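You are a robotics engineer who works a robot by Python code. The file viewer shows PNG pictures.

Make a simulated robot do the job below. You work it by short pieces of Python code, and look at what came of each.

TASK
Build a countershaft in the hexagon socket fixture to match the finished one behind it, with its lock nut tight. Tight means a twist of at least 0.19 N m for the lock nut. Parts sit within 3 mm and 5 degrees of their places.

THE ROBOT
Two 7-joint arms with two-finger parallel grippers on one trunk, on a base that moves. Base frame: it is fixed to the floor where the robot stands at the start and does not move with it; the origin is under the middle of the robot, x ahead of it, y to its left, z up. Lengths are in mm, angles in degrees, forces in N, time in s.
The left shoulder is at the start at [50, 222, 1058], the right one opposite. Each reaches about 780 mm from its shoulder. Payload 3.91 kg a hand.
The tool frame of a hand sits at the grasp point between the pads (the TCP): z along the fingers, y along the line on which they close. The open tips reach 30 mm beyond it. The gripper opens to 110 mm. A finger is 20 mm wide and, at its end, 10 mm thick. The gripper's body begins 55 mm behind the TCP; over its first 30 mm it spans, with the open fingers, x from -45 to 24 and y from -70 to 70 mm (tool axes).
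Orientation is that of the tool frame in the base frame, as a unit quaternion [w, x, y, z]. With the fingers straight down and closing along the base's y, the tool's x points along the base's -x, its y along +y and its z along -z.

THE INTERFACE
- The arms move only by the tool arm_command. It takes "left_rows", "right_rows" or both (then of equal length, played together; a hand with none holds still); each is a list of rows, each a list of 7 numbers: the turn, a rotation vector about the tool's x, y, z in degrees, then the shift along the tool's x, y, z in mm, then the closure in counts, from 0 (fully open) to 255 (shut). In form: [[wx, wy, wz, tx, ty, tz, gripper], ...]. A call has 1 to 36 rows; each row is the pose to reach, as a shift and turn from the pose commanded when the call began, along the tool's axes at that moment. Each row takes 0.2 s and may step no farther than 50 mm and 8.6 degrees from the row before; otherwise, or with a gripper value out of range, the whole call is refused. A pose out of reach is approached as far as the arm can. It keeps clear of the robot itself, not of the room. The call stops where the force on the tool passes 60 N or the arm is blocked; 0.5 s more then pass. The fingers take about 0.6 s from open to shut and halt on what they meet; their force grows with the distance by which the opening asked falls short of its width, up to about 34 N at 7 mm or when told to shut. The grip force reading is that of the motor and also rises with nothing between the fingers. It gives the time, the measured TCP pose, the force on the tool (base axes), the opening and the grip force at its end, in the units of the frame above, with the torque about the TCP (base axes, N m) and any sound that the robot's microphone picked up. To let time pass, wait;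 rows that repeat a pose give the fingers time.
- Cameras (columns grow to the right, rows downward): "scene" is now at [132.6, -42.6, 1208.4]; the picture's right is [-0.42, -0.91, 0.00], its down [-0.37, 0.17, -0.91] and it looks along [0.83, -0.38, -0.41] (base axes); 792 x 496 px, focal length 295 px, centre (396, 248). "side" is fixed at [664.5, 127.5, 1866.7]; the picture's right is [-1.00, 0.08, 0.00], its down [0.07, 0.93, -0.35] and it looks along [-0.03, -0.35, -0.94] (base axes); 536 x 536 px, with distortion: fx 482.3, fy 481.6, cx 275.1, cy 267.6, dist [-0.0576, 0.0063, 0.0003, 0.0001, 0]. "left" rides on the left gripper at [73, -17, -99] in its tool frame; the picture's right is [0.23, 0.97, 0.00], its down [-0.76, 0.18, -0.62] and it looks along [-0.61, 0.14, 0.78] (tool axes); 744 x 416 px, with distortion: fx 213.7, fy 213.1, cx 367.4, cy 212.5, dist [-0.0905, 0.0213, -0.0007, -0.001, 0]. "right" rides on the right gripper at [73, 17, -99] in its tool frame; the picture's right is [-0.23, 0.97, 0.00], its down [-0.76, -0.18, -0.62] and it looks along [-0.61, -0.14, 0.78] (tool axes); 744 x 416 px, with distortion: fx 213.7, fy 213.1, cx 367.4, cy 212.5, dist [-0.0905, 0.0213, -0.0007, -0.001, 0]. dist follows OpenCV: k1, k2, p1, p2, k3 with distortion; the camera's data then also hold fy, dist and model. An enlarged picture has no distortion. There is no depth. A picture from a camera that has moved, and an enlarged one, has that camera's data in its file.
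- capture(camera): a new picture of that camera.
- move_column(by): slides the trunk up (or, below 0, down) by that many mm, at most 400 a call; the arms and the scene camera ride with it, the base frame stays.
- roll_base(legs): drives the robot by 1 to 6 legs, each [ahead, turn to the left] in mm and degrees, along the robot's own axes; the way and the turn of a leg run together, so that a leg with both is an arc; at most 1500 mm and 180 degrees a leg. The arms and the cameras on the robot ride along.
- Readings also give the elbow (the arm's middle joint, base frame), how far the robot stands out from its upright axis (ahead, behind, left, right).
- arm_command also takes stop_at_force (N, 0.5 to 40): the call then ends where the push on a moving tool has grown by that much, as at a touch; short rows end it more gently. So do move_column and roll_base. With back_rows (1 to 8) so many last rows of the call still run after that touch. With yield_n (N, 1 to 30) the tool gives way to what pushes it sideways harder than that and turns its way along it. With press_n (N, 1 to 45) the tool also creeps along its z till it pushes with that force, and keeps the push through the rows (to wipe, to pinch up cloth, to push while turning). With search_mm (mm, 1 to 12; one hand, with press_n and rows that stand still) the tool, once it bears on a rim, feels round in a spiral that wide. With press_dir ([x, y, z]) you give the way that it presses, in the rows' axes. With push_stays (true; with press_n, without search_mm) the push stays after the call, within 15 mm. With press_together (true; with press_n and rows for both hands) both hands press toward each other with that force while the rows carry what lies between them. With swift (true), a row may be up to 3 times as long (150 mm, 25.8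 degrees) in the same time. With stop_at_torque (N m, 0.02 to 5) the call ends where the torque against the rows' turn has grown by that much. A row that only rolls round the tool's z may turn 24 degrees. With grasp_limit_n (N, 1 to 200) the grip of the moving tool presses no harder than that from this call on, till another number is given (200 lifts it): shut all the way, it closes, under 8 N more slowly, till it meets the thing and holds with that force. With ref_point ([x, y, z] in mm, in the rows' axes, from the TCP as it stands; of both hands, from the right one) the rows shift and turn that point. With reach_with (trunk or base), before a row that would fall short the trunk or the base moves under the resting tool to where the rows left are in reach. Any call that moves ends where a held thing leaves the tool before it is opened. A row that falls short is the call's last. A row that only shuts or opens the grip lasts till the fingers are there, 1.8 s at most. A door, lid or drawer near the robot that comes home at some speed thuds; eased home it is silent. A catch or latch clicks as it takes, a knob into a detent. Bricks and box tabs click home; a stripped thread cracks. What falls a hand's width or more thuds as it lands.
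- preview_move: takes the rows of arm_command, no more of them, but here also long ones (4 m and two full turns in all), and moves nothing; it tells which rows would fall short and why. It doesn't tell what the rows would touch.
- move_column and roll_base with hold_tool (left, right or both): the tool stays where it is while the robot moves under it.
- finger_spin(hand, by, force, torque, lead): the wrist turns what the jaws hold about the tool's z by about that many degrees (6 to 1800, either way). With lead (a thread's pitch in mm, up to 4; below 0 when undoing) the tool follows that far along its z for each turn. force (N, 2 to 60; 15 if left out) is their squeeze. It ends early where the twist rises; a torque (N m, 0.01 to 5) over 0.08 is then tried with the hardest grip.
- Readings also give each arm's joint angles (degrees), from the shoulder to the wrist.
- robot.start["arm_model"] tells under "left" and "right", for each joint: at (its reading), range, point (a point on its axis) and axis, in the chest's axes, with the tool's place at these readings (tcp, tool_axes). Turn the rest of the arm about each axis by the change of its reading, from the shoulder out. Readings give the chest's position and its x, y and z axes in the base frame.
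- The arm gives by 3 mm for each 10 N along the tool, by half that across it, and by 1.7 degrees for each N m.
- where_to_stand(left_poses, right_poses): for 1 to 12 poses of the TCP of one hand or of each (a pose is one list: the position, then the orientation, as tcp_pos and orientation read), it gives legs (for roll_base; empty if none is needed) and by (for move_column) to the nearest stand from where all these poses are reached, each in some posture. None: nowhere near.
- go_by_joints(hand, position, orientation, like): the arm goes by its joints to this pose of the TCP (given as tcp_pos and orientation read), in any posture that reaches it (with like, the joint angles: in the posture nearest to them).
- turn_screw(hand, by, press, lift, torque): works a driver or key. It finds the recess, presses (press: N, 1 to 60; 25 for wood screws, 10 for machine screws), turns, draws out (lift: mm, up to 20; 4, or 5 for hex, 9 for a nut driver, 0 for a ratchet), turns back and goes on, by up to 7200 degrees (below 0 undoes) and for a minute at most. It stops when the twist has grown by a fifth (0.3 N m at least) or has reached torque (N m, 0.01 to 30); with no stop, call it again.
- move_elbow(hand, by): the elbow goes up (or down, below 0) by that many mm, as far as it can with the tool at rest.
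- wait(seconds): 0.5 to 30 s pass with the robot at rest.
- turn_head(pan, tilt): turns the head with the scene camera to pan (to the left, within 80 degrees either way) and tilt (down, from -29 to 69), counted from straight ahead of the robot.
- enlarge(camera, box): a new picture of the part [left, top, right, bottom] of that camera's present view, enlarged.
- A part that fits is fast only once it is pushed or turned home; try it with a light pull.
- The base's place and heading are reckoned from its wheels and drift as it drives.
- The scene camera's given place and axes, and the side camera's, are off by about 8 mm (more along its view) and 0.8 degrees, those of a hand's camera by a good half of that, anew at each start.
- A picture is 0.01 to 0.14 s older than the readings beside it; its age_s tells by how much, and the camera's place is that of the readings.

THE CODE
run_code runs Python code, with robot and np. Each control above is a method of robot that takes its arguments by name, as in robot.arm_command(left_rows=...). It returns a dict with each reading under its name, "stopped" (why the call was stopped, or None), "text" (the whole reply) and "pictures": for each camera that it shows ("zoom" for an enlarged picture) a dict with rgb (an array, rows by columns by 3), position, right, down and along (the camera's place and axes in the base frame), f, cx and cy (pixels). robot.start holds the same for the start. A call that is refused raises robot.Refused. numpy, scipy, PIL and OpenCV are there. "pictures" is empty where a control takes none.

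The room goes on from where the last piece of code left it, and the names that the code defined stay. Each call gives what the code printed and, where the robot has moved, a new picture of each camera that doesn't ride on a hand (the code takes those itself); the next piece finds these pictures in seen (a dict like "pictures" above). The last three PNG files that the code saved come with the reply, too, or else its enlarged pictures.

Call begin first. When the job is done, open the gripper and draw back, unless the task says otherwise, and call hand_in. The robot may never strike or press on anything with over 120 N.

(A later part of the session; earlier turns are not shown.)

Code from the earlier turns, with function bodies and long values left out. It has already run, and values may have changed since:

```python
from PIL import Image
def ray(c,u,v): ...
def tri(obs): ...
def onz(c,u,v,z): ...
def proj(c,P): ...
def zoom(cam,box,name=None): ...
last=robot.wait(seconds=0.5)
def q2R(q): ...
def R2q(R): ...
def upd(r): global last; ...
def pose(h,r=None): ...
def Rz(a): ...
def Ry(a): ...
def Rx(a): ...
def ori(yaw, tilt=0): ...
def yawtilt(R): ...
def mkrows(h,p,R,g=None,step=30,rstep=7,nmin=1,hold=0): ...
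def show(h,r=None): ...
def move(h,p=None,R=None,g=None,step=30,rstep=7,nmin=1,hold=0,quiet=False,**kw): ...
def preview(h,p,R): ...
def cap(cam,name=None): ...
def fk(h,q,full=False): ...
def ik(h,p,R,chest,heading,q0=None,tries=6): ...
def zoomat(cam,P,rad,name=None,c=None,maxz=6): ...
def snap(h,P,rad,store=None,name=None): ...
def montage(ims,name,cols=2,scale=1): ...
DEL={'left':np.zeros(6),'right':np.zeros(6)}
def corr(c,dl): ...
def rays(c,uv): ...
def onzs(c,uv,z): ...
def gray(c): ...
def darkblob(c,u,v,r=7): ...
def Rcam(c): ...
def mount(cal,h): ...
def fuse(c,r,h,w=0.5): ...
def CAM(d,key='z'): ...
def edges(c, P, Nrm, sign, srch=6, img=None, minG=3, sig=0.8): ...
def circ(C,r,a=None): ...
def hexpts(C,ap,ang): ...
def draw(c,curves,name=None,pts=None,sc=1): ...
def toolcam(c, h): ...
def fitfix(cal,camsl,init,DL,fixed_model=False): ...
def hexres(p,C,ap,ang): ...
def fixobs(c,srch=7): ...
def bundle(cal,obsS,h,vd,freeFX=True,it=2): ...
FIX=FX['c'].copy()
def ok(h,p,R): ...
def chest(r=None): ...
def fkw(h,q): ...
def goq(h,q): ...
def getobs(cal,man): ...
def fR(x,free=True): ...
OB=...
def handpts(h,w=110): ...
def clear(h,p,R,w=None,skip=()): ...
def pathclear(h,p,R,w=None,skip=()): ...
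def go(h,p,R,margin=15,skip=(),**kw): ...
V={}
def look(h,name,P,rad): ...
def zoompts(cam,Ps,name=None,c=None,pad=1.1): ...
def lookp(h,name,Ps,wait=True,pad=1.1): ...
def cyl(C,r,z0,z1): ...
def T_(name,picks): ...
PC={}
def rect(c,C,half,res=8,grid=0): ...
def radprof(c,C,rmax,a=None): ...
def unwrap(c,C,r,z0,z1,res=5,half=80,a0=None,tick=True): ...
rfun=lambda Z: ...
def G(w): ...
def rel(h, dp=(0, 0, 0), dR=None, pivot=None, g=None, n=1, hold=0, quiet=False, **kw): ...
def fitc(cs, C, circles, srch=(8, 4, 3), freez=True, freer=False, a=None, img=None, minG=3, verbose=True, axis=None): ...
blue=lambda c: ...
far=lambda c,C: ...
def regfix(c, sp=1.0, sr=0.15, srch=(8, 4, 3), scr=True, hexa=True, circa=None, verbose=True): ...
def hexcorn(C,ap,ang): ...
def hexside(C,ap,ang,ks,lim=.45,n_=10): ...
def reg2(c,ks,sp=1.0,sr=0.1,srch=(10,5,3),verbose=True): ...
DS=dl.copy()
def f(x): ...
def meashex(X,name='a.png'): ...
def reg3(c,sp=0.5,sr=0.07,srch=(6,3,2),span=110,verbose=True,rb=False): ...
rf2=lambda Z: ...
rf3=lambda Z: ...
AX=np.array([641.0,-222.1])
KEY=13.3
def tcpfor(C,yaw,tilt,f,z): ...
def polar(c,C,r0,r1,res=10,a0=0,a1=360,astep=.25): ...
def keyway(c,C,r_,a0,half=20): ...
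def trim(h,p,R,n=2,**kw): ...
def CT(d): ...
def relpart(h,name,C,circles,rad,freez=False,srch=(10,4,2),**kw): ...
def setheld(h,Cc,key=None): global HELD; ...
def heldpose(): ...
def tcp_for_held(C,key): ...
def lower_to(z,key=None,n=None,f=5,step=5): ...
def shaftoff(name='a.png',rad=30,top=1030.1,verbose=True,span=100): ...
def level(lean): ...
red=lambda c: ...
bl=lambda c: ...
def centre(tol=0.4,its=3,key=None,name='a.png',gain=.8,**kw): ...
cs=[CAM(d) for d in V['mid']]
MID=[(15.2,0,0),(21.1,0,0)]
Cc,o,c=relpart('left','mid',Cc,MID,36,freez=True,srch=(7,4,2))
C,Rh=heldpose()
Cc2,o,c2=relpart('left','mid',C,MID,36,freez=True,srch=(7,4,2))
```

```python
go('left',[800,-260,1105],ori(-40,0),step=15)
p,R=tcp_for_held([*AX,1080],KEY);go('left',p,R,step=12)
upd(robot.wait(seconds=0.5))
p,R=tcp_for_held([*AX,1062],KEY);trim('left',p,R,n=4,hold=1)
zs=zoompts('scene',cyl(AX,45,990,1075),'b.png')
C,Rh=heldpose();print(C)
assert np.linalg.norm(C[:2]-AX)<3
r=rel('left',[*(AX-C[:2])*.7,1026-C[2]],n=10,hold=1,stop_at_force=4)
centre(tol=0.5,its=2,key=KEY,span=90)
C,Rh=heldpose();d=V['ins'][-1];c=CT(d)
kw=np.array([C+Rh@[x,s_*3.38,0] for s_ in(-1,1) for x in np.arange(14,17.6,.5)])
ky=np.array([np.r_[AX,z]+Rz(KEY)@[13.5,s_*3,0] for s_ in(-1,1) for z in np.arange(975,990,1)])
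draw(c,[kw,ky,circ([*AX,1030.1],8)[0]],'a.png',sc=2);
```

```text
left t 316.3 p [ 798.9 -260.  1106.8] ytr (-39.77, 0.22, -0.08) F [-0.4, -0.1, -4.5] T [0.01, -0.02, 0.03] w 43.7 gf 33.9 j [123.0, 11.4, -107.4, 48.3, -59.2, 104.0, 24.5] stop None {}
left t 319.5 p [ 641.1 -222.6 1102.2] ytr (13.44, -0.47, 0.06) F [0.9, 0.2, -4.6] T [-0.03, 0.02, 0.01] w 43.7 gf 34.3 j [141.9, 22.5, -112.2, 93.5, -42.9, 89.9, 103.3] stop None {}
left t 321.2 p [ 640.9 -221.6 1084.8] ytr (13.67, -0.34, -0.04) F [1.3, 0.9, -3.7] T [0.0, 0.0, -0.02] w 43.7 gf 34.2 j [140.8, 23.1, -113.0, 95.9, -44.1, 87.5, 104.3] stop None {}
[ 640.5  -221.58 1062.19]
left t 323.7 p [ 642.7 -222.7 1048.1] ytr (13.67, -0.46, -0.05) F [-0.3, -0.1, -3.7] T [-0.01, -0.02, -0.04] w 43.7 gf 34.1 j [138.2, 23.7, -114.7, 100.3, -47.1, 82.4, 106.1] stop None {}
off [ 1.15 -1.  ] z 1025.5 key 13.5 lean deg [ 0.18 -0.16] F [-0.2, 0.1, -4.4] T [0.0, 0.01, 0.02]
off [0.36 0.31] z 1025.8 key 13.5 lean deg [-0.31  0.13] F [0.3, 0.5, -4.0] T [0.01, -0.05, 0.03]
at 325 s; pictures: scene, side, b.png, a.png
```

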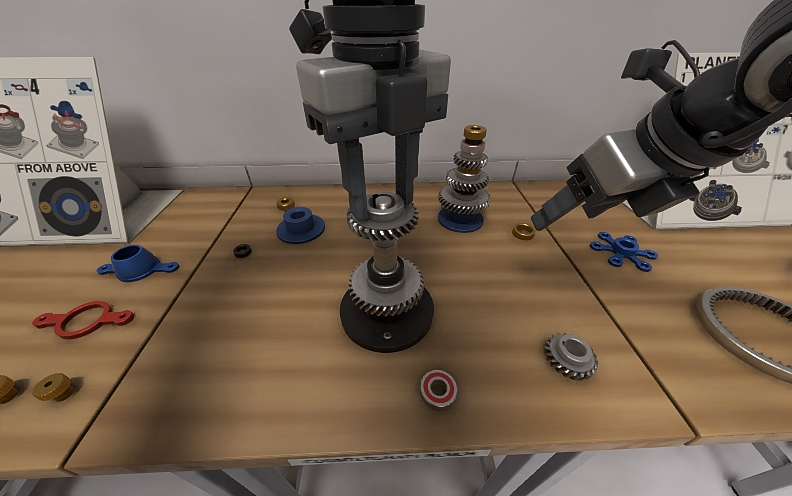

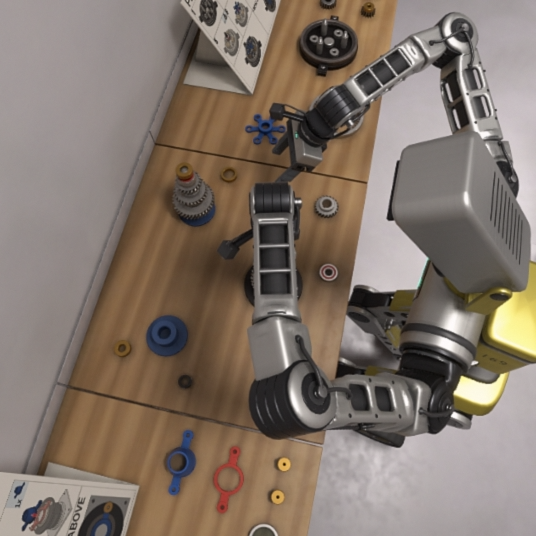

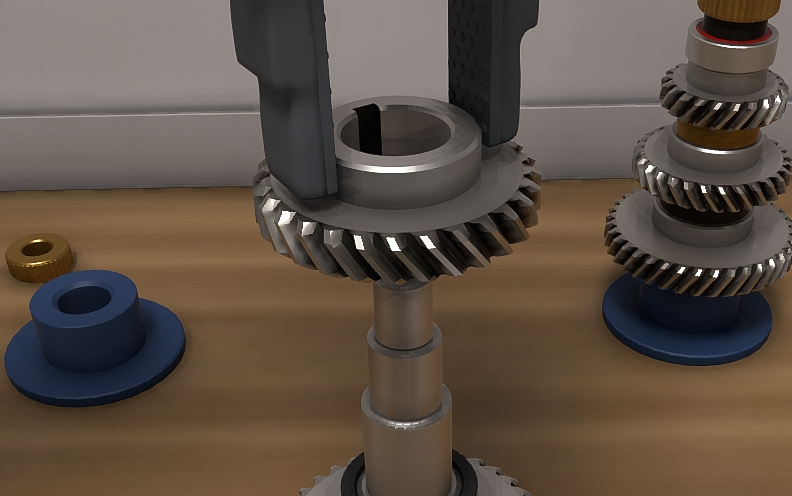

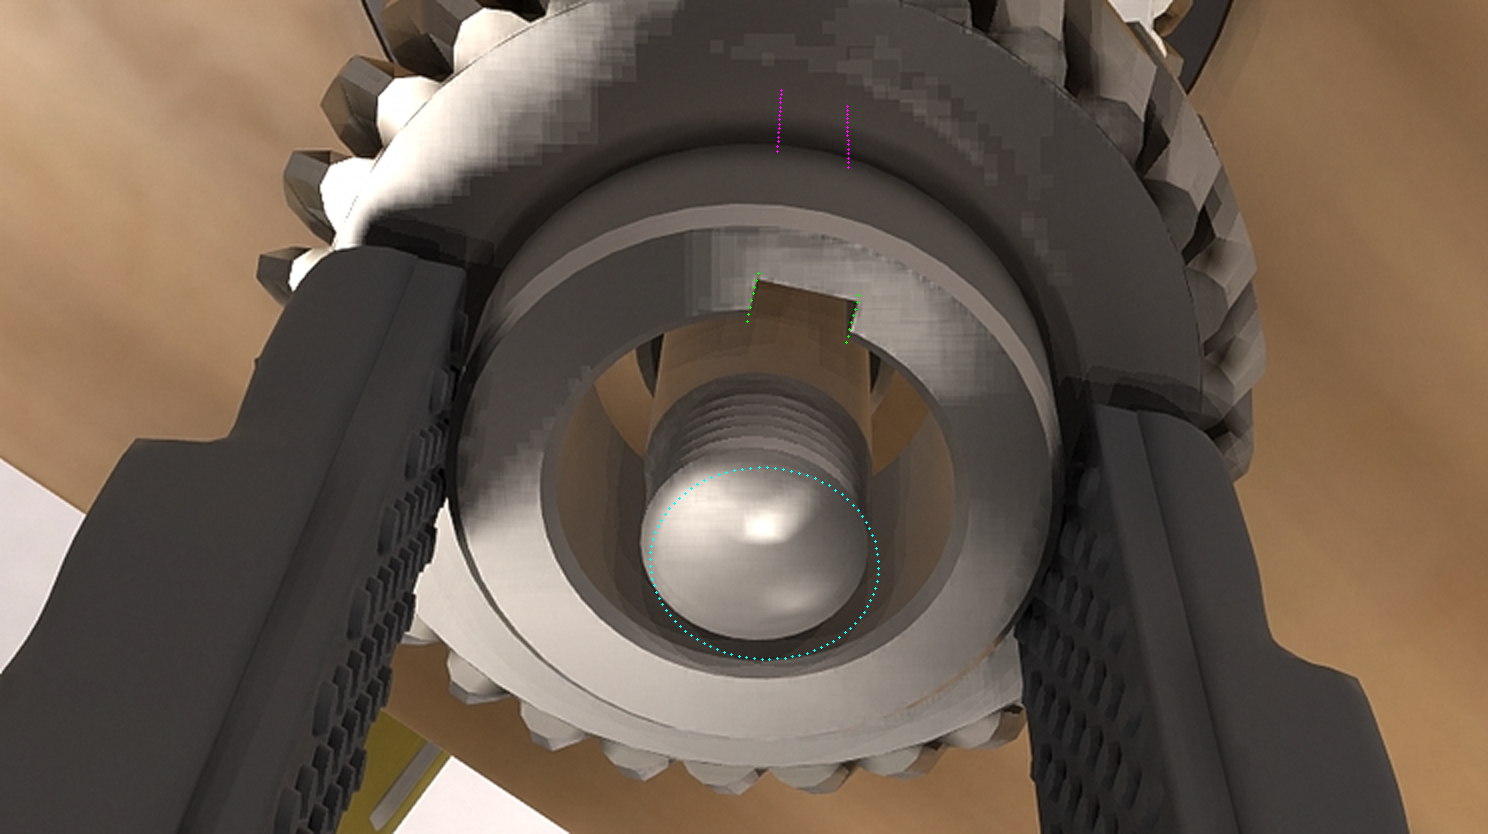

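```python
r=rel('left',[0,0,1003-heldpose()[0][2]],n=10,hold=1,stop_at_force=4)
assert not r['stopped']
off=centre(tol=0.5,its=2,key=KEY,span=90)
r=rel('left',[-off[0]*.5,-off[1]*.5,-20],n=14,hold=1,stop_at_force=5)
print(heldpose()[0])
if not r['stopped']:
    r=rel('left',[0,0,-26],n=18,hold=1,stop_at_force=7)
    print(heldpose()[0])
zs=zoompts('scene',cyl(AX,50,900,1045),'b.png')
d=lookp('left','ins',np.r_[cyl(AX,38,950,965),cyl(AX,12,1000,1000)]);Image.fromarray(d['z']['rgb']).save('a.png');show('left')
```

```text
left t 327.8 p [ 641.5 -221.  1026.9] ytr (13.67, -0.04, 0.34) F [-0.3, 0.1, -4.2] T [-0.01, -0.01, -0.04] w 43.7 gf 33.6 j [137.4, 23.9, -116.6, 103.5, -48.9, 78.6, 107.4] stop None {}
off [0.11 0.13] z 1004.4 key 13.5 lean deg [-0.31  0.13] F [-0.1, -0.8, -4.1] T [-0.01, 0.01, -0.01]
off [-0.45  0.52] z 1004.3 key 13.04 lean deg [-0.18  0.03] F [0.7, 0.0, -4.1] T [0.02, -0.03, 0.02]
off [ 0.64 -0.07] z 1002.9 key 13.04 lean deg [ 0.17 -0.04] F [0.8, -0.3, -3.9] T [-0.03, 0.03, 0.01]
left t 334.1 p [ 641.  -221.6 1007.6] ytr (13.21, -0.48, 0.17) F [-3.3, 0.0, -3.5] T [0.03, 0.06, 0.0] w 43.7 gf 33.9 j [135.4, 23.8, -117.5, 105.2, -50.6, 76.0, 107.9] stop None {}
[ 640.56 -221.68  984.99]
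left t 338.2 p [ 641.9 -221.3  986.7] ytr (13.21, -0.25, 0.2) F [-0.8, 0.1, -3.0] T [-0.01, -0.02, -0.01] w 43.7 gf 34.1 j [133.9, 23.7, -118.8, 107.1, -52.8, 73.1, 109.3] stop stopped in row 18 (left hand): the force on the tool changed by as much as was asked; the commanded pose now lies on the row's line, as far along as the tool got {}
[ 641.55 -221.37  964.09]
left t 338.7 p [ 642.  -221.4  986.7] ytr (13.21, -0.47, 0.06) F [-2.5, 1.6, -3.7] T [-0.03, 0.01, 0.03] w 43.7 gf 34.0 j [133.8, 23.6, -118.7, 107.0, -52.8, 73.2, 109.1] stop None {}
at 339 s; pictures: scene, side, b.png, a.png
```

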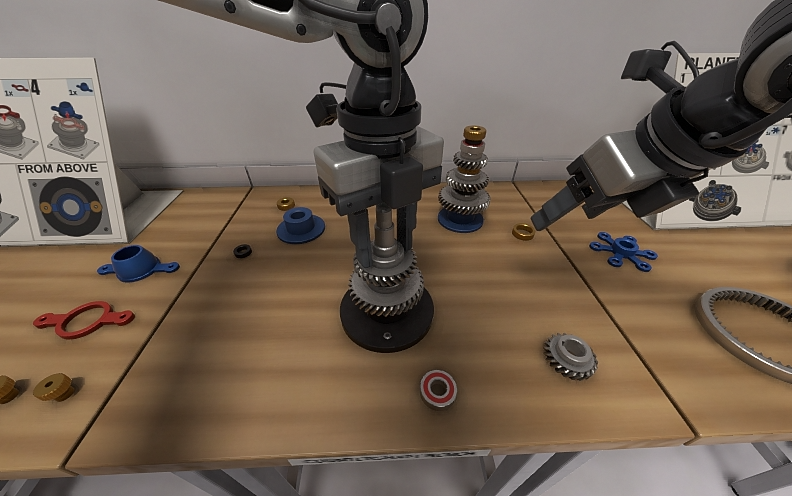

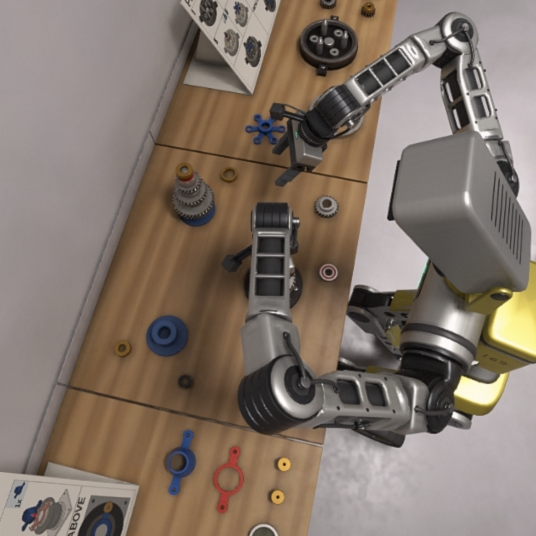

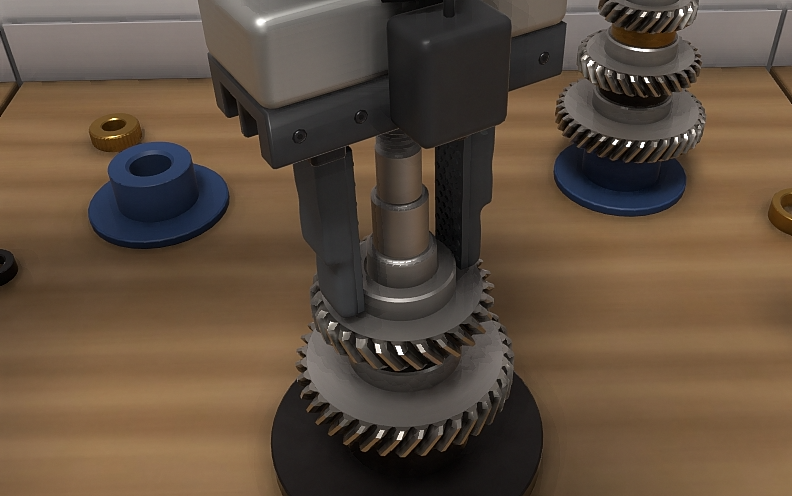

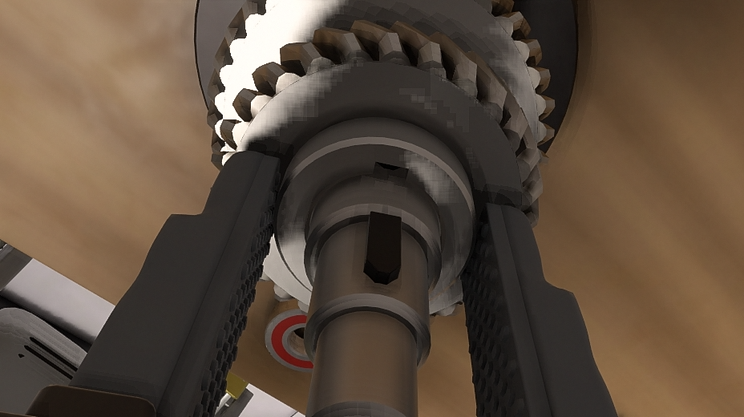

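```python
for k in range(3):
    rel('left',[-0.2,0,-1.5],n=2,hold=2);print(heldpose()[0])
    if last['left_contact_force'][2]>3: break
```

```text
left t 339.5 p [ 642.  -221.4  986.7] ytr (13.1, -0.37, 0.19) F [-2.9, 0.9, -0.1] T [0.03, 0.03, 0.04] w 43.7 gf 33.6 j [133.7, 23.6, -118.7, 107.0, -52.8, 73.2, 109.2] stop None {}
[ 641.61 -221.47  964.09]
left t 340.4 p [ 641.9 -221.4  986.7] ytr (13.1, -0.37, 0.19) F [0.5, 0.7, 2.4] T [0.06, 0.02, -0.03] w 43.7 gf 34.1 j [133.8, 23.6, -118.7, 107.0, -52.9, 73.2, 109.2] stop None {}
[ 641.51 -221.47  964.09]
left t 341.3 p [ 641.9 -221.4  986.7] ytr (13.1, -0.37, 0.19) F [0.6, 0.5, 7.0] T [0.1, 0.06, 0.01] w 43.7 gf 34.1 j [133.7, 23.6, -118.7, 107.0, -52.9, 73.2, 109.2] stop None {}
[ 641.51 -221.47  964.09]
at 341 s; pictures: scene, side
```

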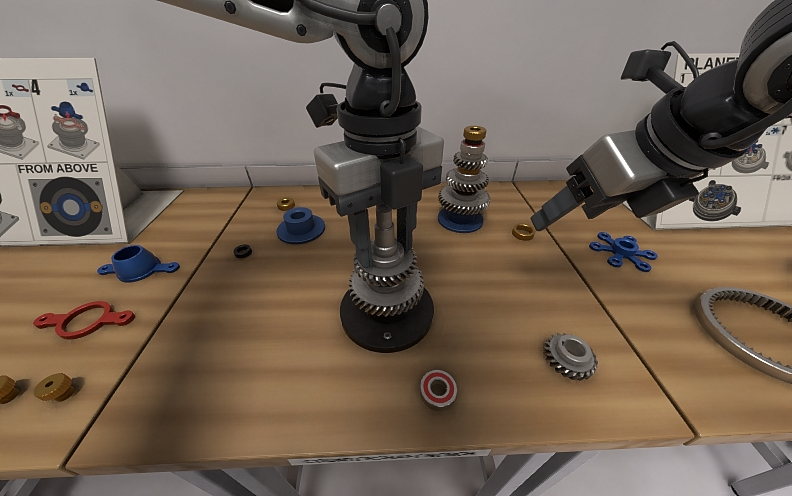

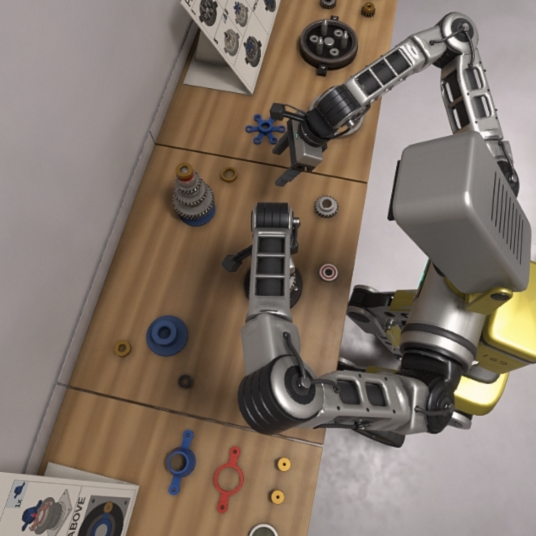

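```python
rel('left',[0,0,2.5],n=2,hold=1)
rel('left',g=G(66),hold=1)
rel('left',[0,0,95],n=8)
OB['stack']=[(FIX[:2],[(899,915,48),(915,937,25),(937,953,38),(953,964,22),(937,975,16),(975,1031,13)])]
d=lookp('left','st',np.r_[cyl(AX,38,950,965),cyl(AX,12,1030,1030)]);cL=CAM(d)
go('left',[760,-100,1100],ori(-10,0))
go('left',[800,20,1060],ori(-20,10))
zs=zoompts('scene',cyl(AX,64,850,1035));cS=corr(corr(zs,DEL['scene']),DS)
T,_,_=fitc([cS],[*AX,1030.1],[(8,0,0)],srch=(6,3,2),freez=False)
zs2=zoompts('scene',cyl(AX,50,915,1000));cS2=corr(corr(zs2,DEL['scene']),DS)
draw(cS2,[circ([*T[:2],963],21.1)[0],circ([*T[:2],975],13.5)[0],circ([*T[:2],999],11)[0],circ([*T[:2],925],24.2)[0]],'a.png',sc=2)
C,_,_=fitc([cL,cS2],[*AX,963],[(21.1,0,0)],srch=(6,3,2))
```

```text
left t 342.0 p [ 641.9 -221.4  986.7] ytr (13.1, -0.37, 0.19) F [0.5, -0.4, 3.0] T [0.06, 0.05, -0.01] w 43.7 gf 33.9 j [133.8, 23.6, -118.7, 107.0, -52.9, 73.2, 109.3] stop None {}
left t 343.2 p [ 642.  -221.3  986.8] ytr (13.1, -0.37, 0.19) F [-0.1, 0.2, 0.2] T [0.02, 0.03, -0.02] w 66.3 gf 0.1 j [133.8, 23.7, -118.7, 107.1, -52.9, 73.2, 109.3] stop None {}
left t 345.2 p [ 641.  -220.3 1080.5] ytr (13.1, -0.37, 0.19) F [0.7, -0.1, 1.3] T [0.02, -0.02, 0.02] w 66.3 gf 0.0 j [140.0, 23.7, -112.4, 97.0, -45.2, 87.0, 104.7] stop None {}
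left t 347.5 p [ 759.7  -99.8 1099.7] ytr (-9.87, -0.21, 0.25) F [0.1, 0.5, 0.2] T [0.01, -0.01, 0.05] w 66.3 gf 0.0 j [137.7, 43.8, -113.8, 90.2, -56.7, 101.0, 61.3] stop None {}
left t 349.0 p [ 800.4   21.2 1059.6] ytr (-19.89, 10.02, -0.01) F [-0.2, -0.2, -0.5] T [0.0, 0.02, 0.04] w 66.3 gf 0.1 j [141.3, 68.7, -116.1, 103.3, -74.6, 100.1, 41.0] stop None {}
C [ 641.46 -222.31 1030.1 ] r [8.] n 86 inl 0.9 med 0.083
C [ 640.31 -221.22  963.89] r [21.1] n 126 inl 0.85 med 0.033
at 349 s; pictures: scene, side, a.png
```

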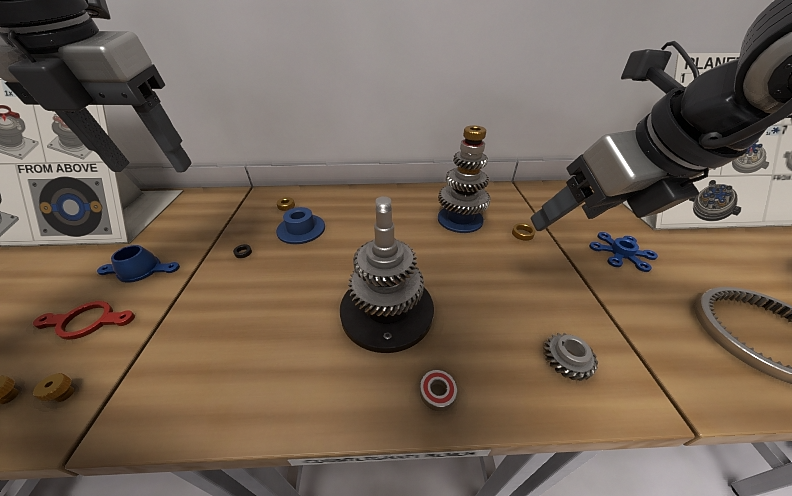

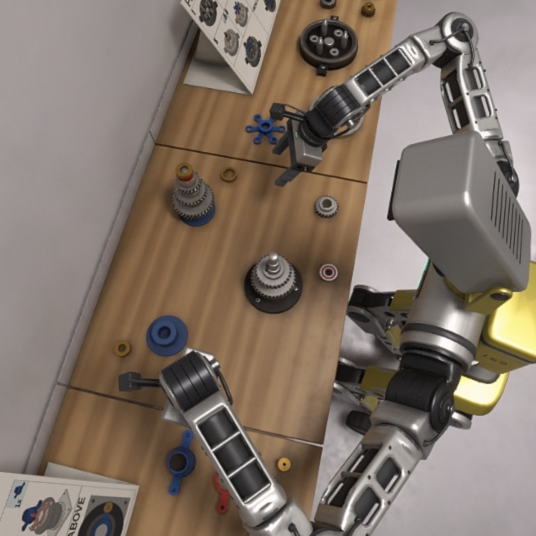

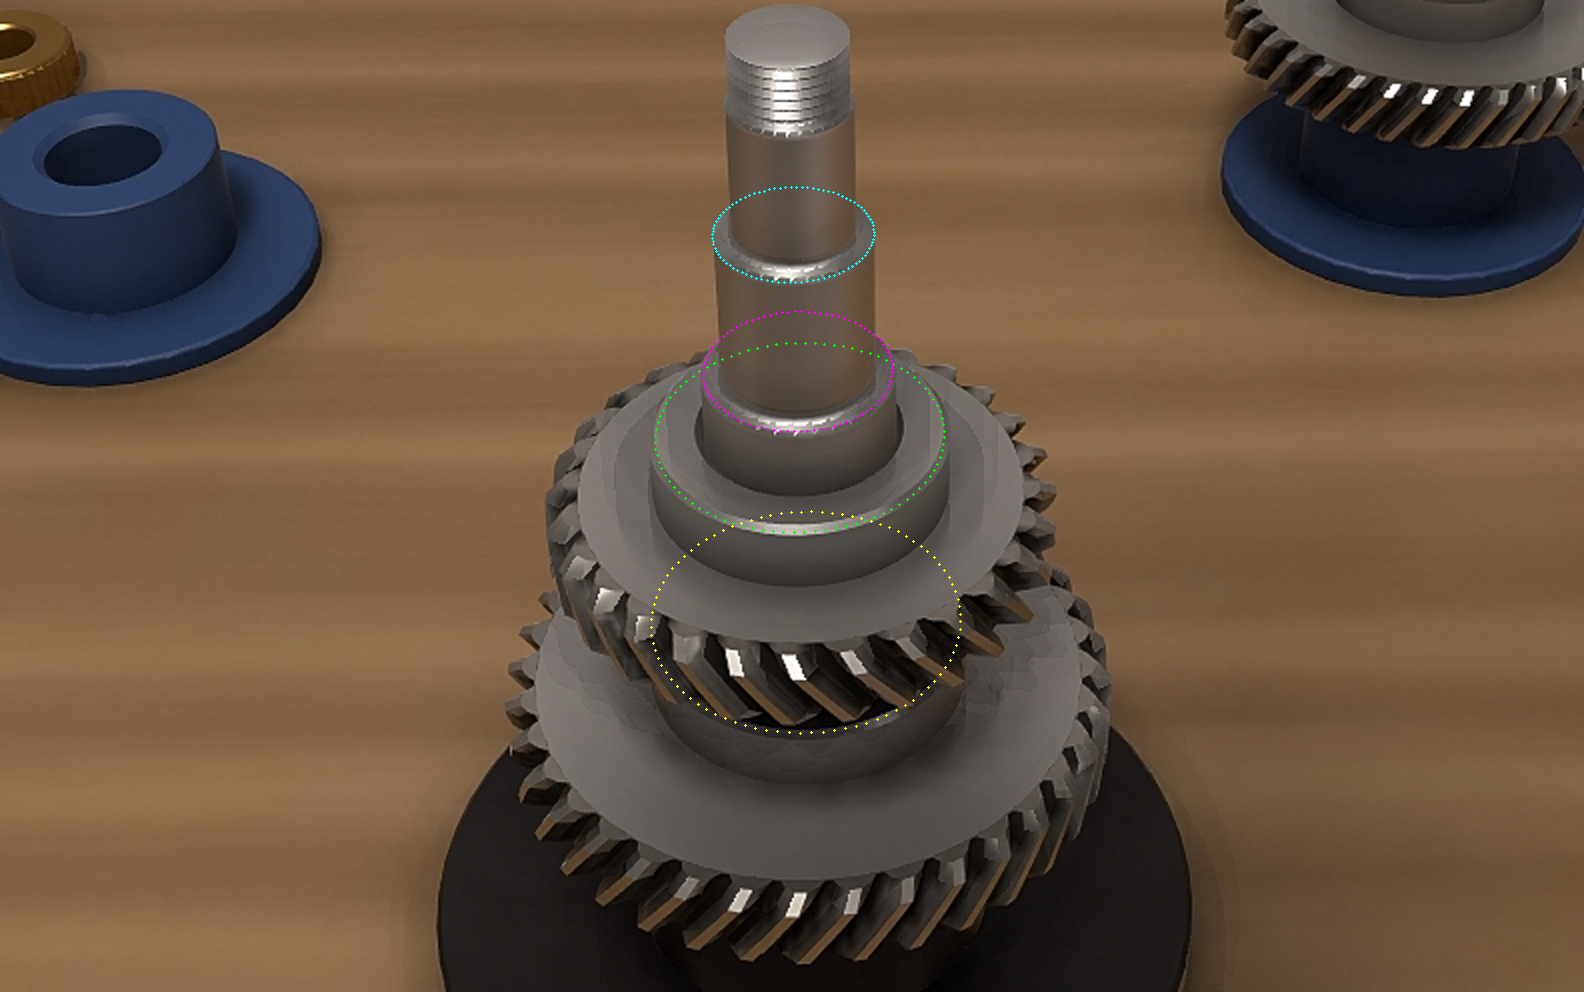

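```python
YP=-22
go('right',tcpfor(PC['brass'],YP,45,13,930),ori(YP,45),g=G(62),step=20)
d=lookp('right','brass',cyl(PC['brass'],30,850,862))
cs=[CAM(v) for v in V['brass']]
yel=lambda c: (c['rgb'][...,1].astype(float)-c['rgb'][...,2])*2
C,rs,E=fitc(cs,PC['brass'],[(15.1,0,0),(19.4,0,0)],srch=(6,3,2),freer=True)
print(radprof(cs[2],C,24))
draw(cs[0],[circ(C,rs[0])[0],circ(C,rs[1])[0],circ(C-[0,0,9],14.25)[0],circ(C-[0,0,11],14.25)[0]],'b.png',sc=2);
draw(cs[2],[circ(C,rs[0])[0],circ(C,rs[1])[0],circ(C-[0,0,9],14.25)[0],circ(C-[0,0,11],14.25)[0]],'a.png',sc=2);
```

```text
right t 351.1 p [ 712.  -511.7  929.9] ytr (-21.96, 44.78, 0.05) F [-0.4, -0.2, 0.0] T [0.04, 0.0, -0.03] w 62.1 gf 0.1 j [106.3, 38.8, -110.9, 100.7, -122.0, 54.6, 70.0] stop None {}
C [ 725.85 -516.41  860.33] r [15.07 19.58] n 323 inl 0.85 med 0.109
[]
at 352 s; pictures: scene, side, b.png, a.png
```

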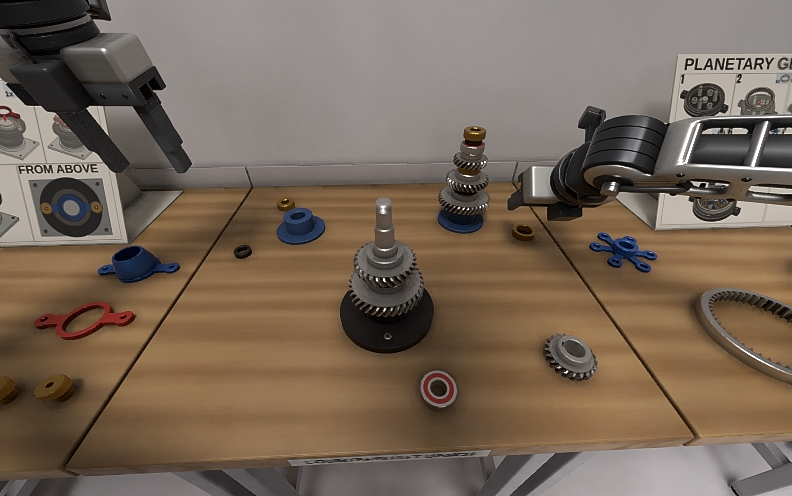

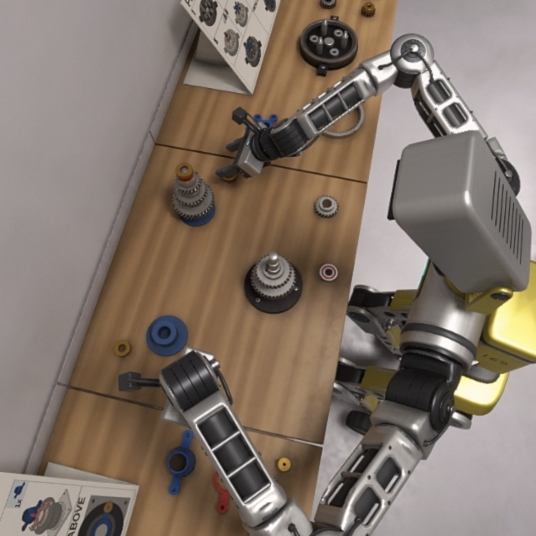

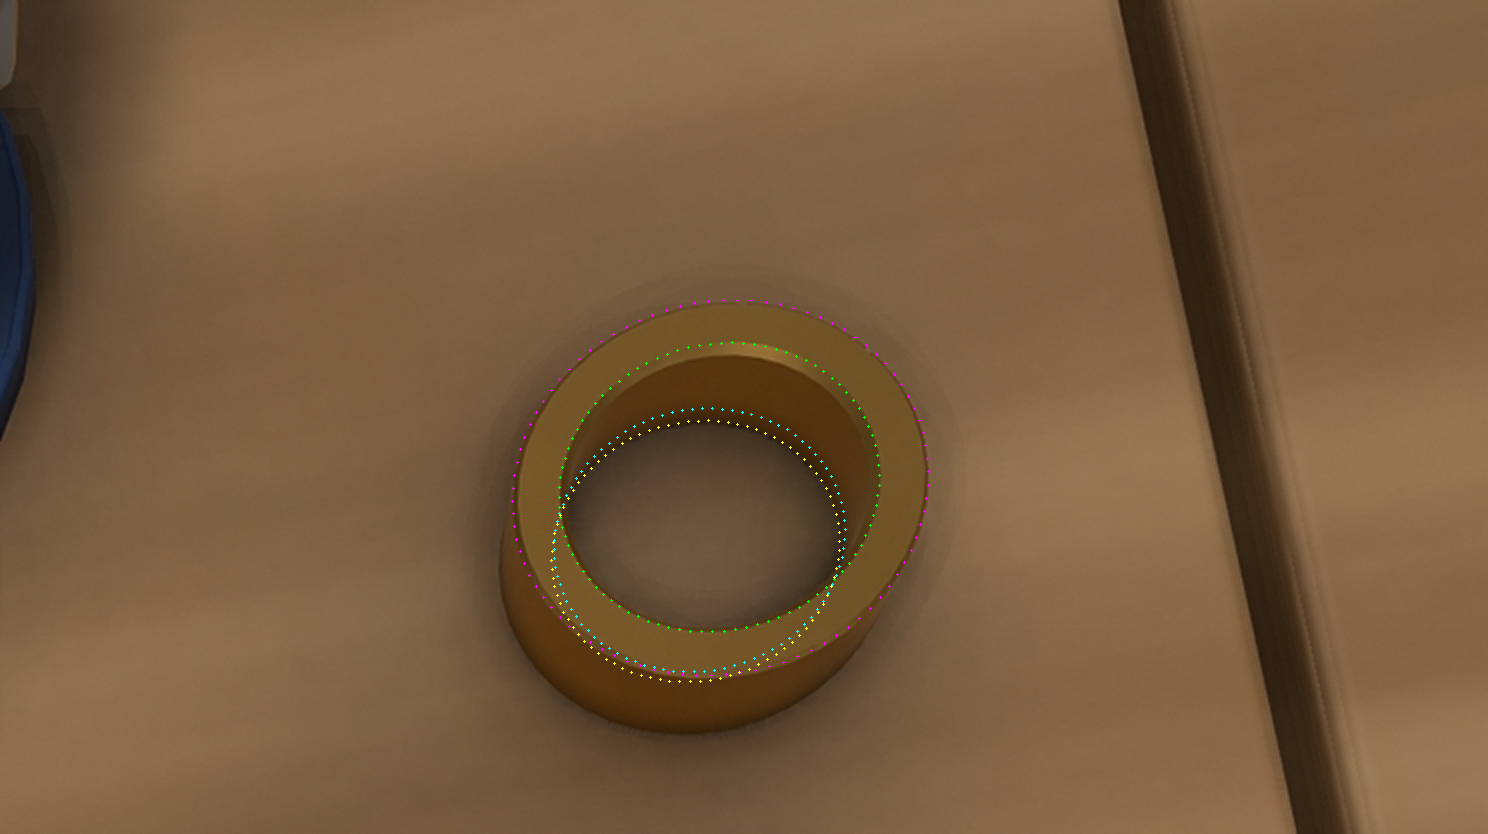

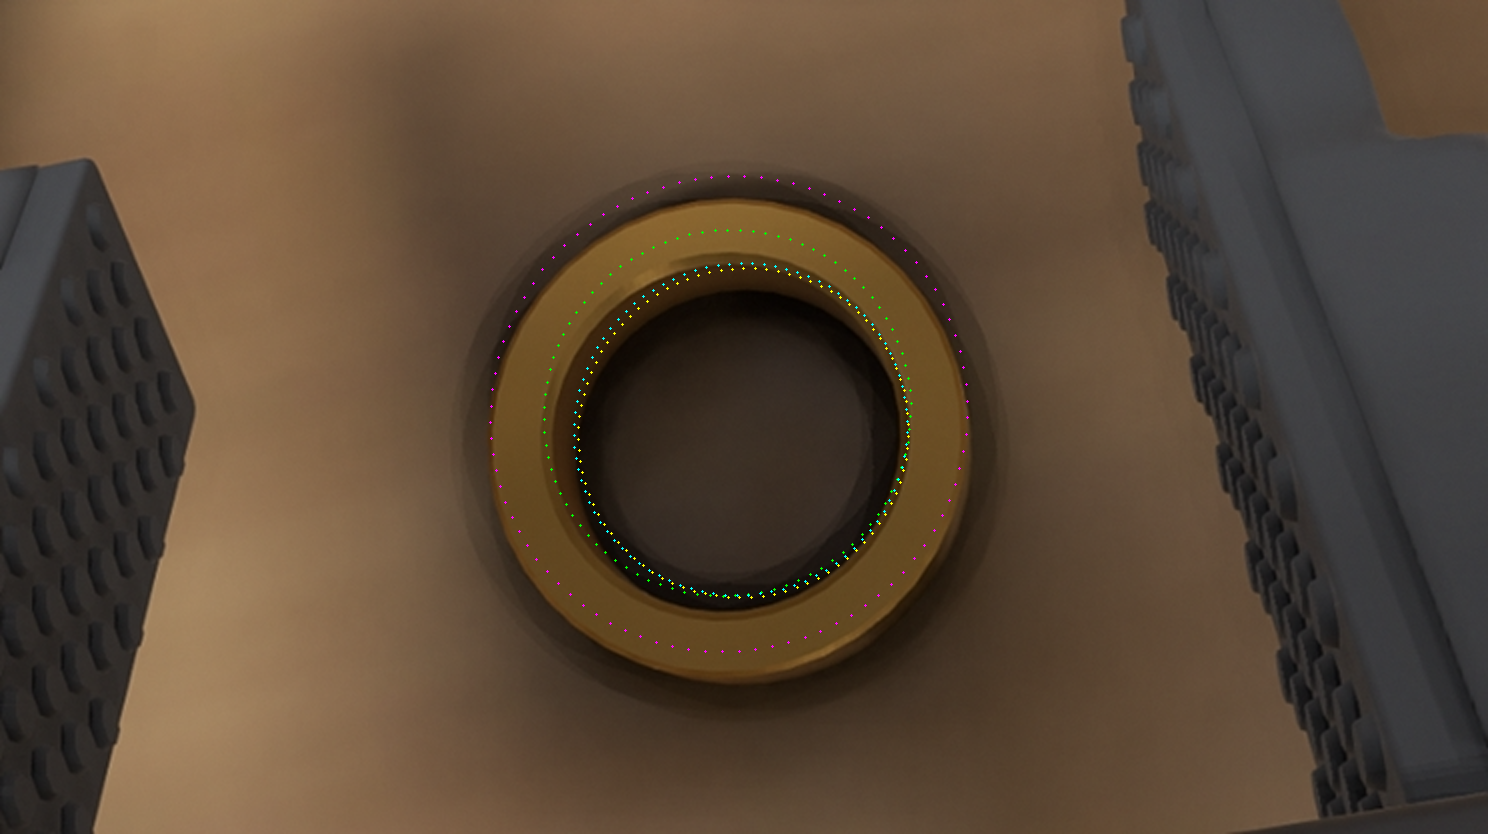

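```python
BR=[(15.1,0,1),(19.6,0,-1)]
PC['brass']=np.array([724.5,-516.0,861.8])
Cc,o,c=relpart('right','brass',PC['brass'],BR,30,srch=(14,6,3,2))
rel('right',Rz(YP)@[o[0]-13,o[1],0]+[0,0,886-pose('right')[0][2]],n=8,hold=1,stop_at_force=4)
Cc,o,c=relpart('right','brass',Cc,BR,30,srch=(14,6,3,2))
r=rel('right',Rz(YP)@[o[0]-13,o[1],0]+[0,0,-13],n=13,stop_at_force=3)
rel('right',[0,0,1.5],hold=1)
Cc,o,c=relpart('right','brass',Cc,BR,30,srch=(14,6,3,2))
assert abs(o[0]-13)<2 and abs(o[1])<2
rel('right',g=G(45),hold=1)
rel('right',g=255,hold=2,grasp_limit_n=25)
Cc,o,c=relpart('right','brass',Cc,BR,30,srch=(14,6,3,2))
setheld('right',Cc,yawtilt(pose('right')[1])[0]);HELD['ri']=15.1
rel('right',[0,0,10],n=4,hold=1)
rel('right',[-20,0,60],n=6,hold=1)
C,Rh=heldpose()
Cc2,o,c2=relpart('right','brass',C,BR,30,freez=True)
montage([draw(c,[circ(Cc,19.6)[0],circ(Cc-[0,0,11],14.3)[0]]),draw(c2,[circ(C,19.6)[0],circ(C-[0,0,11],14.3)[0]])],'a.png')
```

```text
C [ 723.93 -514.97  861.8 ] r [15.1 19.6] n 143 inl 0.93 med 0.122
fwd,left,up [ 12.51   1.36 -68.3 ] tool [-39.25  -1.53  57.28]
right t 354.4 p [ 714.5 -509.8  885.6] ytr (-21.75, 44.8, 0.14) F [0.5, -0.5, -0.7] T [-0.02, 0.0, 0.03] w 62.1 gf 0.0 j [101.2, 37.8, -112.8, 100.2, -129.3, 52.1, 75.1] stop None {}
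C [ 725.76 -515.78  861.8 ] r [15.1 19.6] n 142 inl 0.99 med 0.095
fwd,left,up [ 12.6   -1.19 -23.7 ] tool [-7.76  1.14 25.7 ]
right t 357.6 p [ 713.2 -512.4  878.6] ytr (-21.7, 44.88, 0.01) F [0.0, 0.4, 0.4] T [0.04, -0.03, 0.05] w 62.1 gf 0.5 j [100.2, 38.0, -112.9, 100.0, -130.4, 51.7, 75.5] stop stopped in row 11 (right hand): the force on the tool changed by as much as was asked; the commanded pose now lies on the row's line, as far along as the tool got {}
right t 358.0 p [ 712.4 -511.8  878.4] ytr (-21.72, 44.68, 0.05) F [-0.7, 0.5, -0.8] T [-0.01, 0.0, -0.02] w 62.1 gf 0.0 j [100.3, 38.1, -112.9, 100.3, -130.3, 51.9, 75.5] stop None {}
C [ 725.37 -516.37  861.8 ] r [15.1 19.6] n 132 inl 0.77 med 0.129
fwd,left,up [ 13.58   0.71 -16.9 ] tool [-2.23 -0.72 21.56]
right t 359.5 p [ 712.5 -512.   878.7] ytr (-21.72, 44.68, 0.05) F [-0.3, -0.4, -0.4] T [0.01, 0.02, -0.02] w 45.0 gf 0.0 j [100.3, 38.1, -112.8, 100.3, -130.3, 51.9, 75.5] stop None {}
right t 360.5 p [ 712.6 -511.9  878.8] ytr (-21.96, 44.78, 0.05) F [0.7, 0.0, 0.0] T [0.01, -0.02, -0.02] w 37.8 gf 21.8 j [100.3, 38.2, -112.8, 100.3, -130.4, 51.8, 75.5] stop None {}
C [ 725.06 -517.32  861.8 ] r [15.1 19.6] n 117 inl 0.77 med 0.119
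fwd,left,up [ 13.59  -0.37 -17.  ] tool [-2.33  0.35 21.64]
right t 362.1 p [ 713.4 -512.4  889.5] ytr (-21.96, 44.78, 0.05) F [0.2, 0.7, 0.2] T [0.01, 0.04, -0.03] w 37.8 gf 22.3 j [101.4, 38.3, -112.2, 100.4, -128.6, 52.5, 74.2] stop None {}
right t 363.7 p [ 693.  -512.2  950.7] ytr (-21.86, 44.79, 0.1) F [-0.4, -0.6, -1.4] T [0.01, 0.01, -0.01] w 37.8 gf 22.7 j [109.1, 42.4, -110.1, 105.8, -120.4, 57.1, 69.5] stop None {}
C [ 705.94 -517.62  931.91] r [15.1 19.6] n 82 inl 1.0 med 0.012
fwd,left,up [ 13.86  -0.07 -18.69] tool [-3.33  0.03 23.03]
at 364 s; pictures: scene, side, a.png
```

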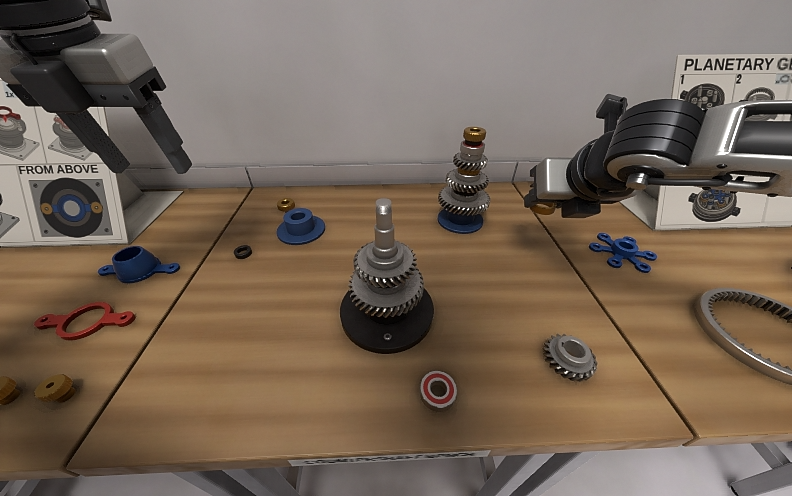

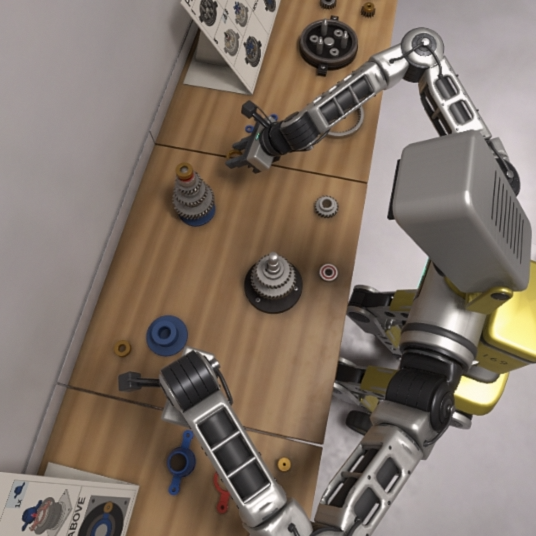

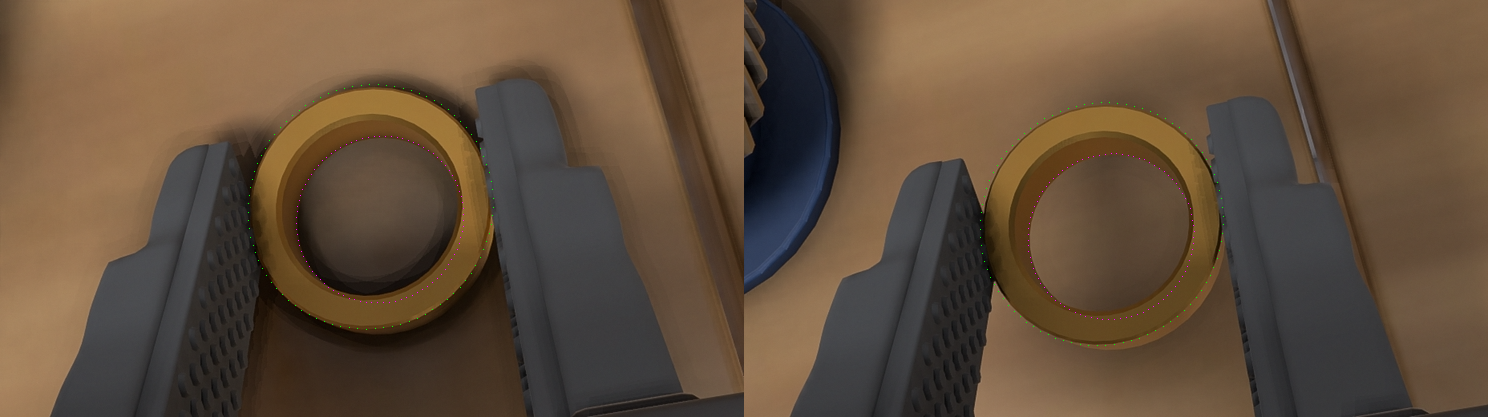

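```python
HELD['c']=np.array([-2.6,0.05,21.9])
p,R=pose('right')
go('right',[660,-450,1088],R,step=20)
p,R=tcp_for_held([*AX,1068],-4);go('right',p,R,step=15)
centre(tol=1,its=1,span=180)
r=rel('right',[0,0,1018-heldpose()[0][2]],n=12,hold=1,stop_at_force=3)
assert not r['stopped']
centre(tol=0.6,its=2)
r=rel('right',[0,0,992-heldpose()[0][2]],n=12,hold=1,stop_at_force=3)
off=centre(tol=0.5,its=2)
if not r['stopped']:
    r=rel('right',[0,0,-21],n=19,hold=1,stop_at_force=4)
print(heldpose()[0])
shaftoff('a.png');
```

```text
right t 366.4 p [ 661.3 -448.6 1086.1] ytr (-21.86, 44.79, 0.1) F [-0.7, 0.3, -1.3] T [0.0, -0.01, 0.0] w 37.8 gf 22.5 j [124.2, 39.2, -99.5, 109.4, -101.7, 73.2, 67.0] stop None {}
right t 369.9 p [ 625.8 -220.8 1086.2] ytr (-4.0, 44.82, 0.09) F [0.1, 0.6, -1.3] T [-0.01, 0.0, 0.02] w 37.8 gf 22.1 j [128.7, 14.1, -89.8, 116.8, -97.1, 74.3, 85.0] stop None {}
off [-0.97 -0.39] z 1068.9 key -4.0 lean deg [-0.03  0.04] F [-0.2, 0.4, 0.2] T [-0.01, 0.01, 0.02]
off [-0.94 -0.5 ] z 1068.9 key -4.0 lean deg [-0.03  0.04] F [0.2, -0.3, 0.4] T [0.01, 0.0, -0.01]
right t 374.4 p [ 626.4 -221.3 1036.1] ytr (-4.0, 44.82, 0.09) F [1.0, 0.6, 0.0] T [0.02, 0.04, -0.01] w 37.8 gf 22.2 j [125.3, 12.8, -95.1, 121.3, -104.9, 71.8, 92.0] stop None {}
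off [-0.15 -0.21] z 1018.7 key -3.85 lean deg [-0.04 -0.03] F [-0.2, -0.2, -0.6] T [0.01, 0.02, -0.01]
off [-0.2  -0.21] z 1017.8 key -4.0 lean deg [-0.03  0.04] F [-0.4, 1.7, -0.5] T [0.01, -0.01, 0.0]
right t 378.9 p [ 626.8 -221.8 1009.1] ytr (-4.0, 44.82, 0.09) F [-0.6, 0.4, 0.6] T [0.0, -0.01, 0.02] w 37.8 gf 22.0 j [122.6, 11.6, -97.9, 123.1, -110.0, 71.3, 95.6] stop None {}
off [ 0.4  -0.18] z 991.8 key -4.0 lean deg [-0.03  0.04] F [0.2, 0.4, -0.7] T [0.0, 0.01, -0.01]
off [-1.13 -1.73] z 991.1 key -4.0 lean deg [-0.03  0.04] F [0.6, -0.5, -1.3] T [0.0, -0.03, -0.01]
off [0.32 1.92] z 992.8 key -4.0 lean deg [-0.03  0.04] F [0.8, 0.1, -0.6] T [0.0, 0.03, -0.01]
right t 384.1 p [ 627.9 -220.2 1003.4] ytr (-4.05, 44.82, 0.19) F [0.2, -0.7, 0.1] T [-0.04, 0.04, -0.01] w 37.8 gf 22.0 j [122.7, 11.1, -98.9, 123.3, -110.7, 70.8, 96.7] stop stopped in row 9 (right hand): the force on the tool changed by as much as was asked; the commanded pose now lies on the row's line, as far along as the tool got {}
[ 641.45 -221.27  986.03]
C [ 641.1  -221.97 1030.1 ] r [8.] n 35 inl 1.0 med 0.067
off [0.31 0.86] z 986.1 key -4.09 lean deg [0.08 0.24] F [-0.7, -2.4, 0.0] T [-0.08, -0.01, 0.02]
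at 385 s; pictures: scene, side, a.png
```

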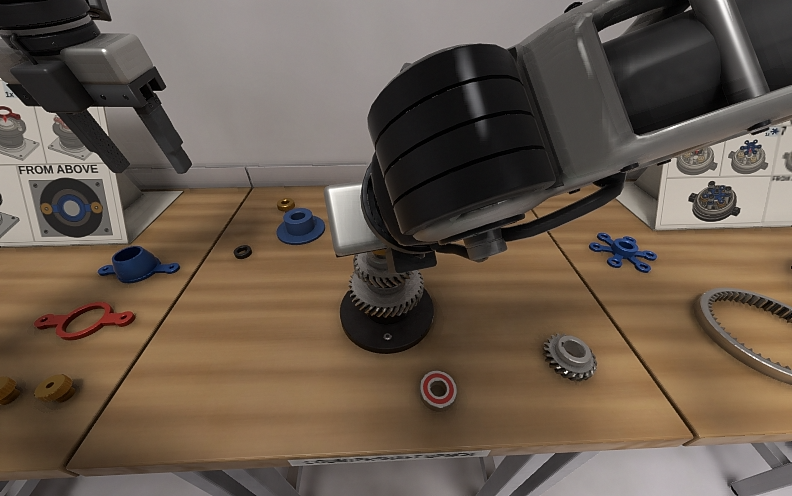

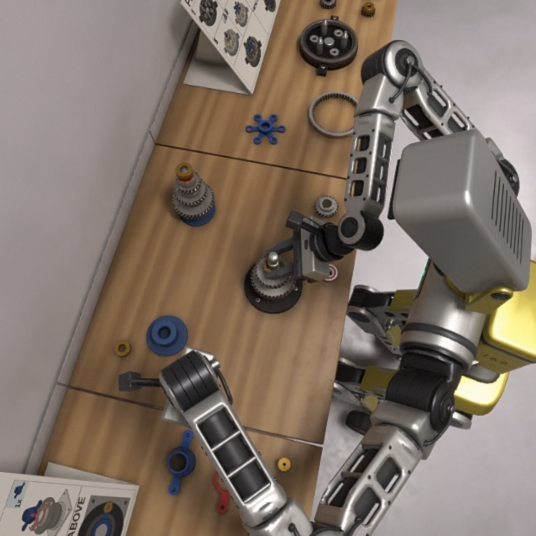

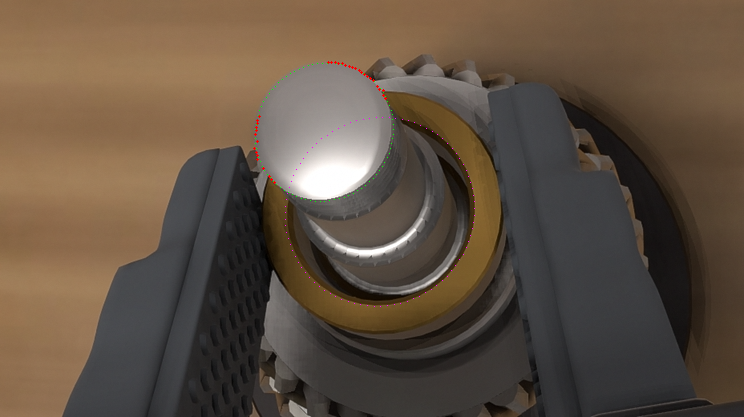

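```python
rel('right',[-0.2,-1.0,0.3],n=2,hold=1)
off,k,lean=shaftoff('a.png')
r=rel('right',[-off[0]*.5,-off[1]*.5,-15],n=15,hold=1,stop_at_force=5)
print(heldpose()[0])
shaftoff('b.png');
```

```text
right t 385.3 p [ 627.8 -219.9 1003.7] ytr (-3.83, 44.83, 0.28) F [0.4, 0.1, 0.1] T [-0.05, 0.05, -0.02] w 37.8 gf 22.6 j [122.7, 11.0, -98.8, 123.3, -110.7, 70.8, 96.7] stop None {}
C [ 641.09 -222.04 1030.1 ] r [8.] n 33 inl 1.0 med 0.074
off [0.27 1.11] z 986.3 key -4.0 lean deg [-0.03  0.04] F [0.0, -0.3, -0.2] T [-0.02, 0.0, -0.03]
right t 389.1 p [ 625.9 -221.8  993.5] ytr (-3.96, 44.82, -0.02) F [-0.3, 0.0, 0.4] T [0.04, -0.02, 0.0] w 37.8 gf 22.1 j [121.6, 10.8, -99.8, 123.9, -112.7, 70.7, 97.9] stop stopped in row 14 (right hand): the force on the tool changed by as much as was asked; the commanded pose now lies on the row's line, as far along as the tool got {}
[ 639.46 -222.78  976.13]
C [ 639.04 -223.01 1030.1 ] r [8.] n 52 inl 0.9 med 0.039
off [0.42 0.18] z 976.1 key -4.0 lean deg [-0.03  0.04] F [-0.6, -0.3, -0.2] T [0.0, 0.0, 0.0]
at 390 s; pictures: scene, side, a.png, b.png
```

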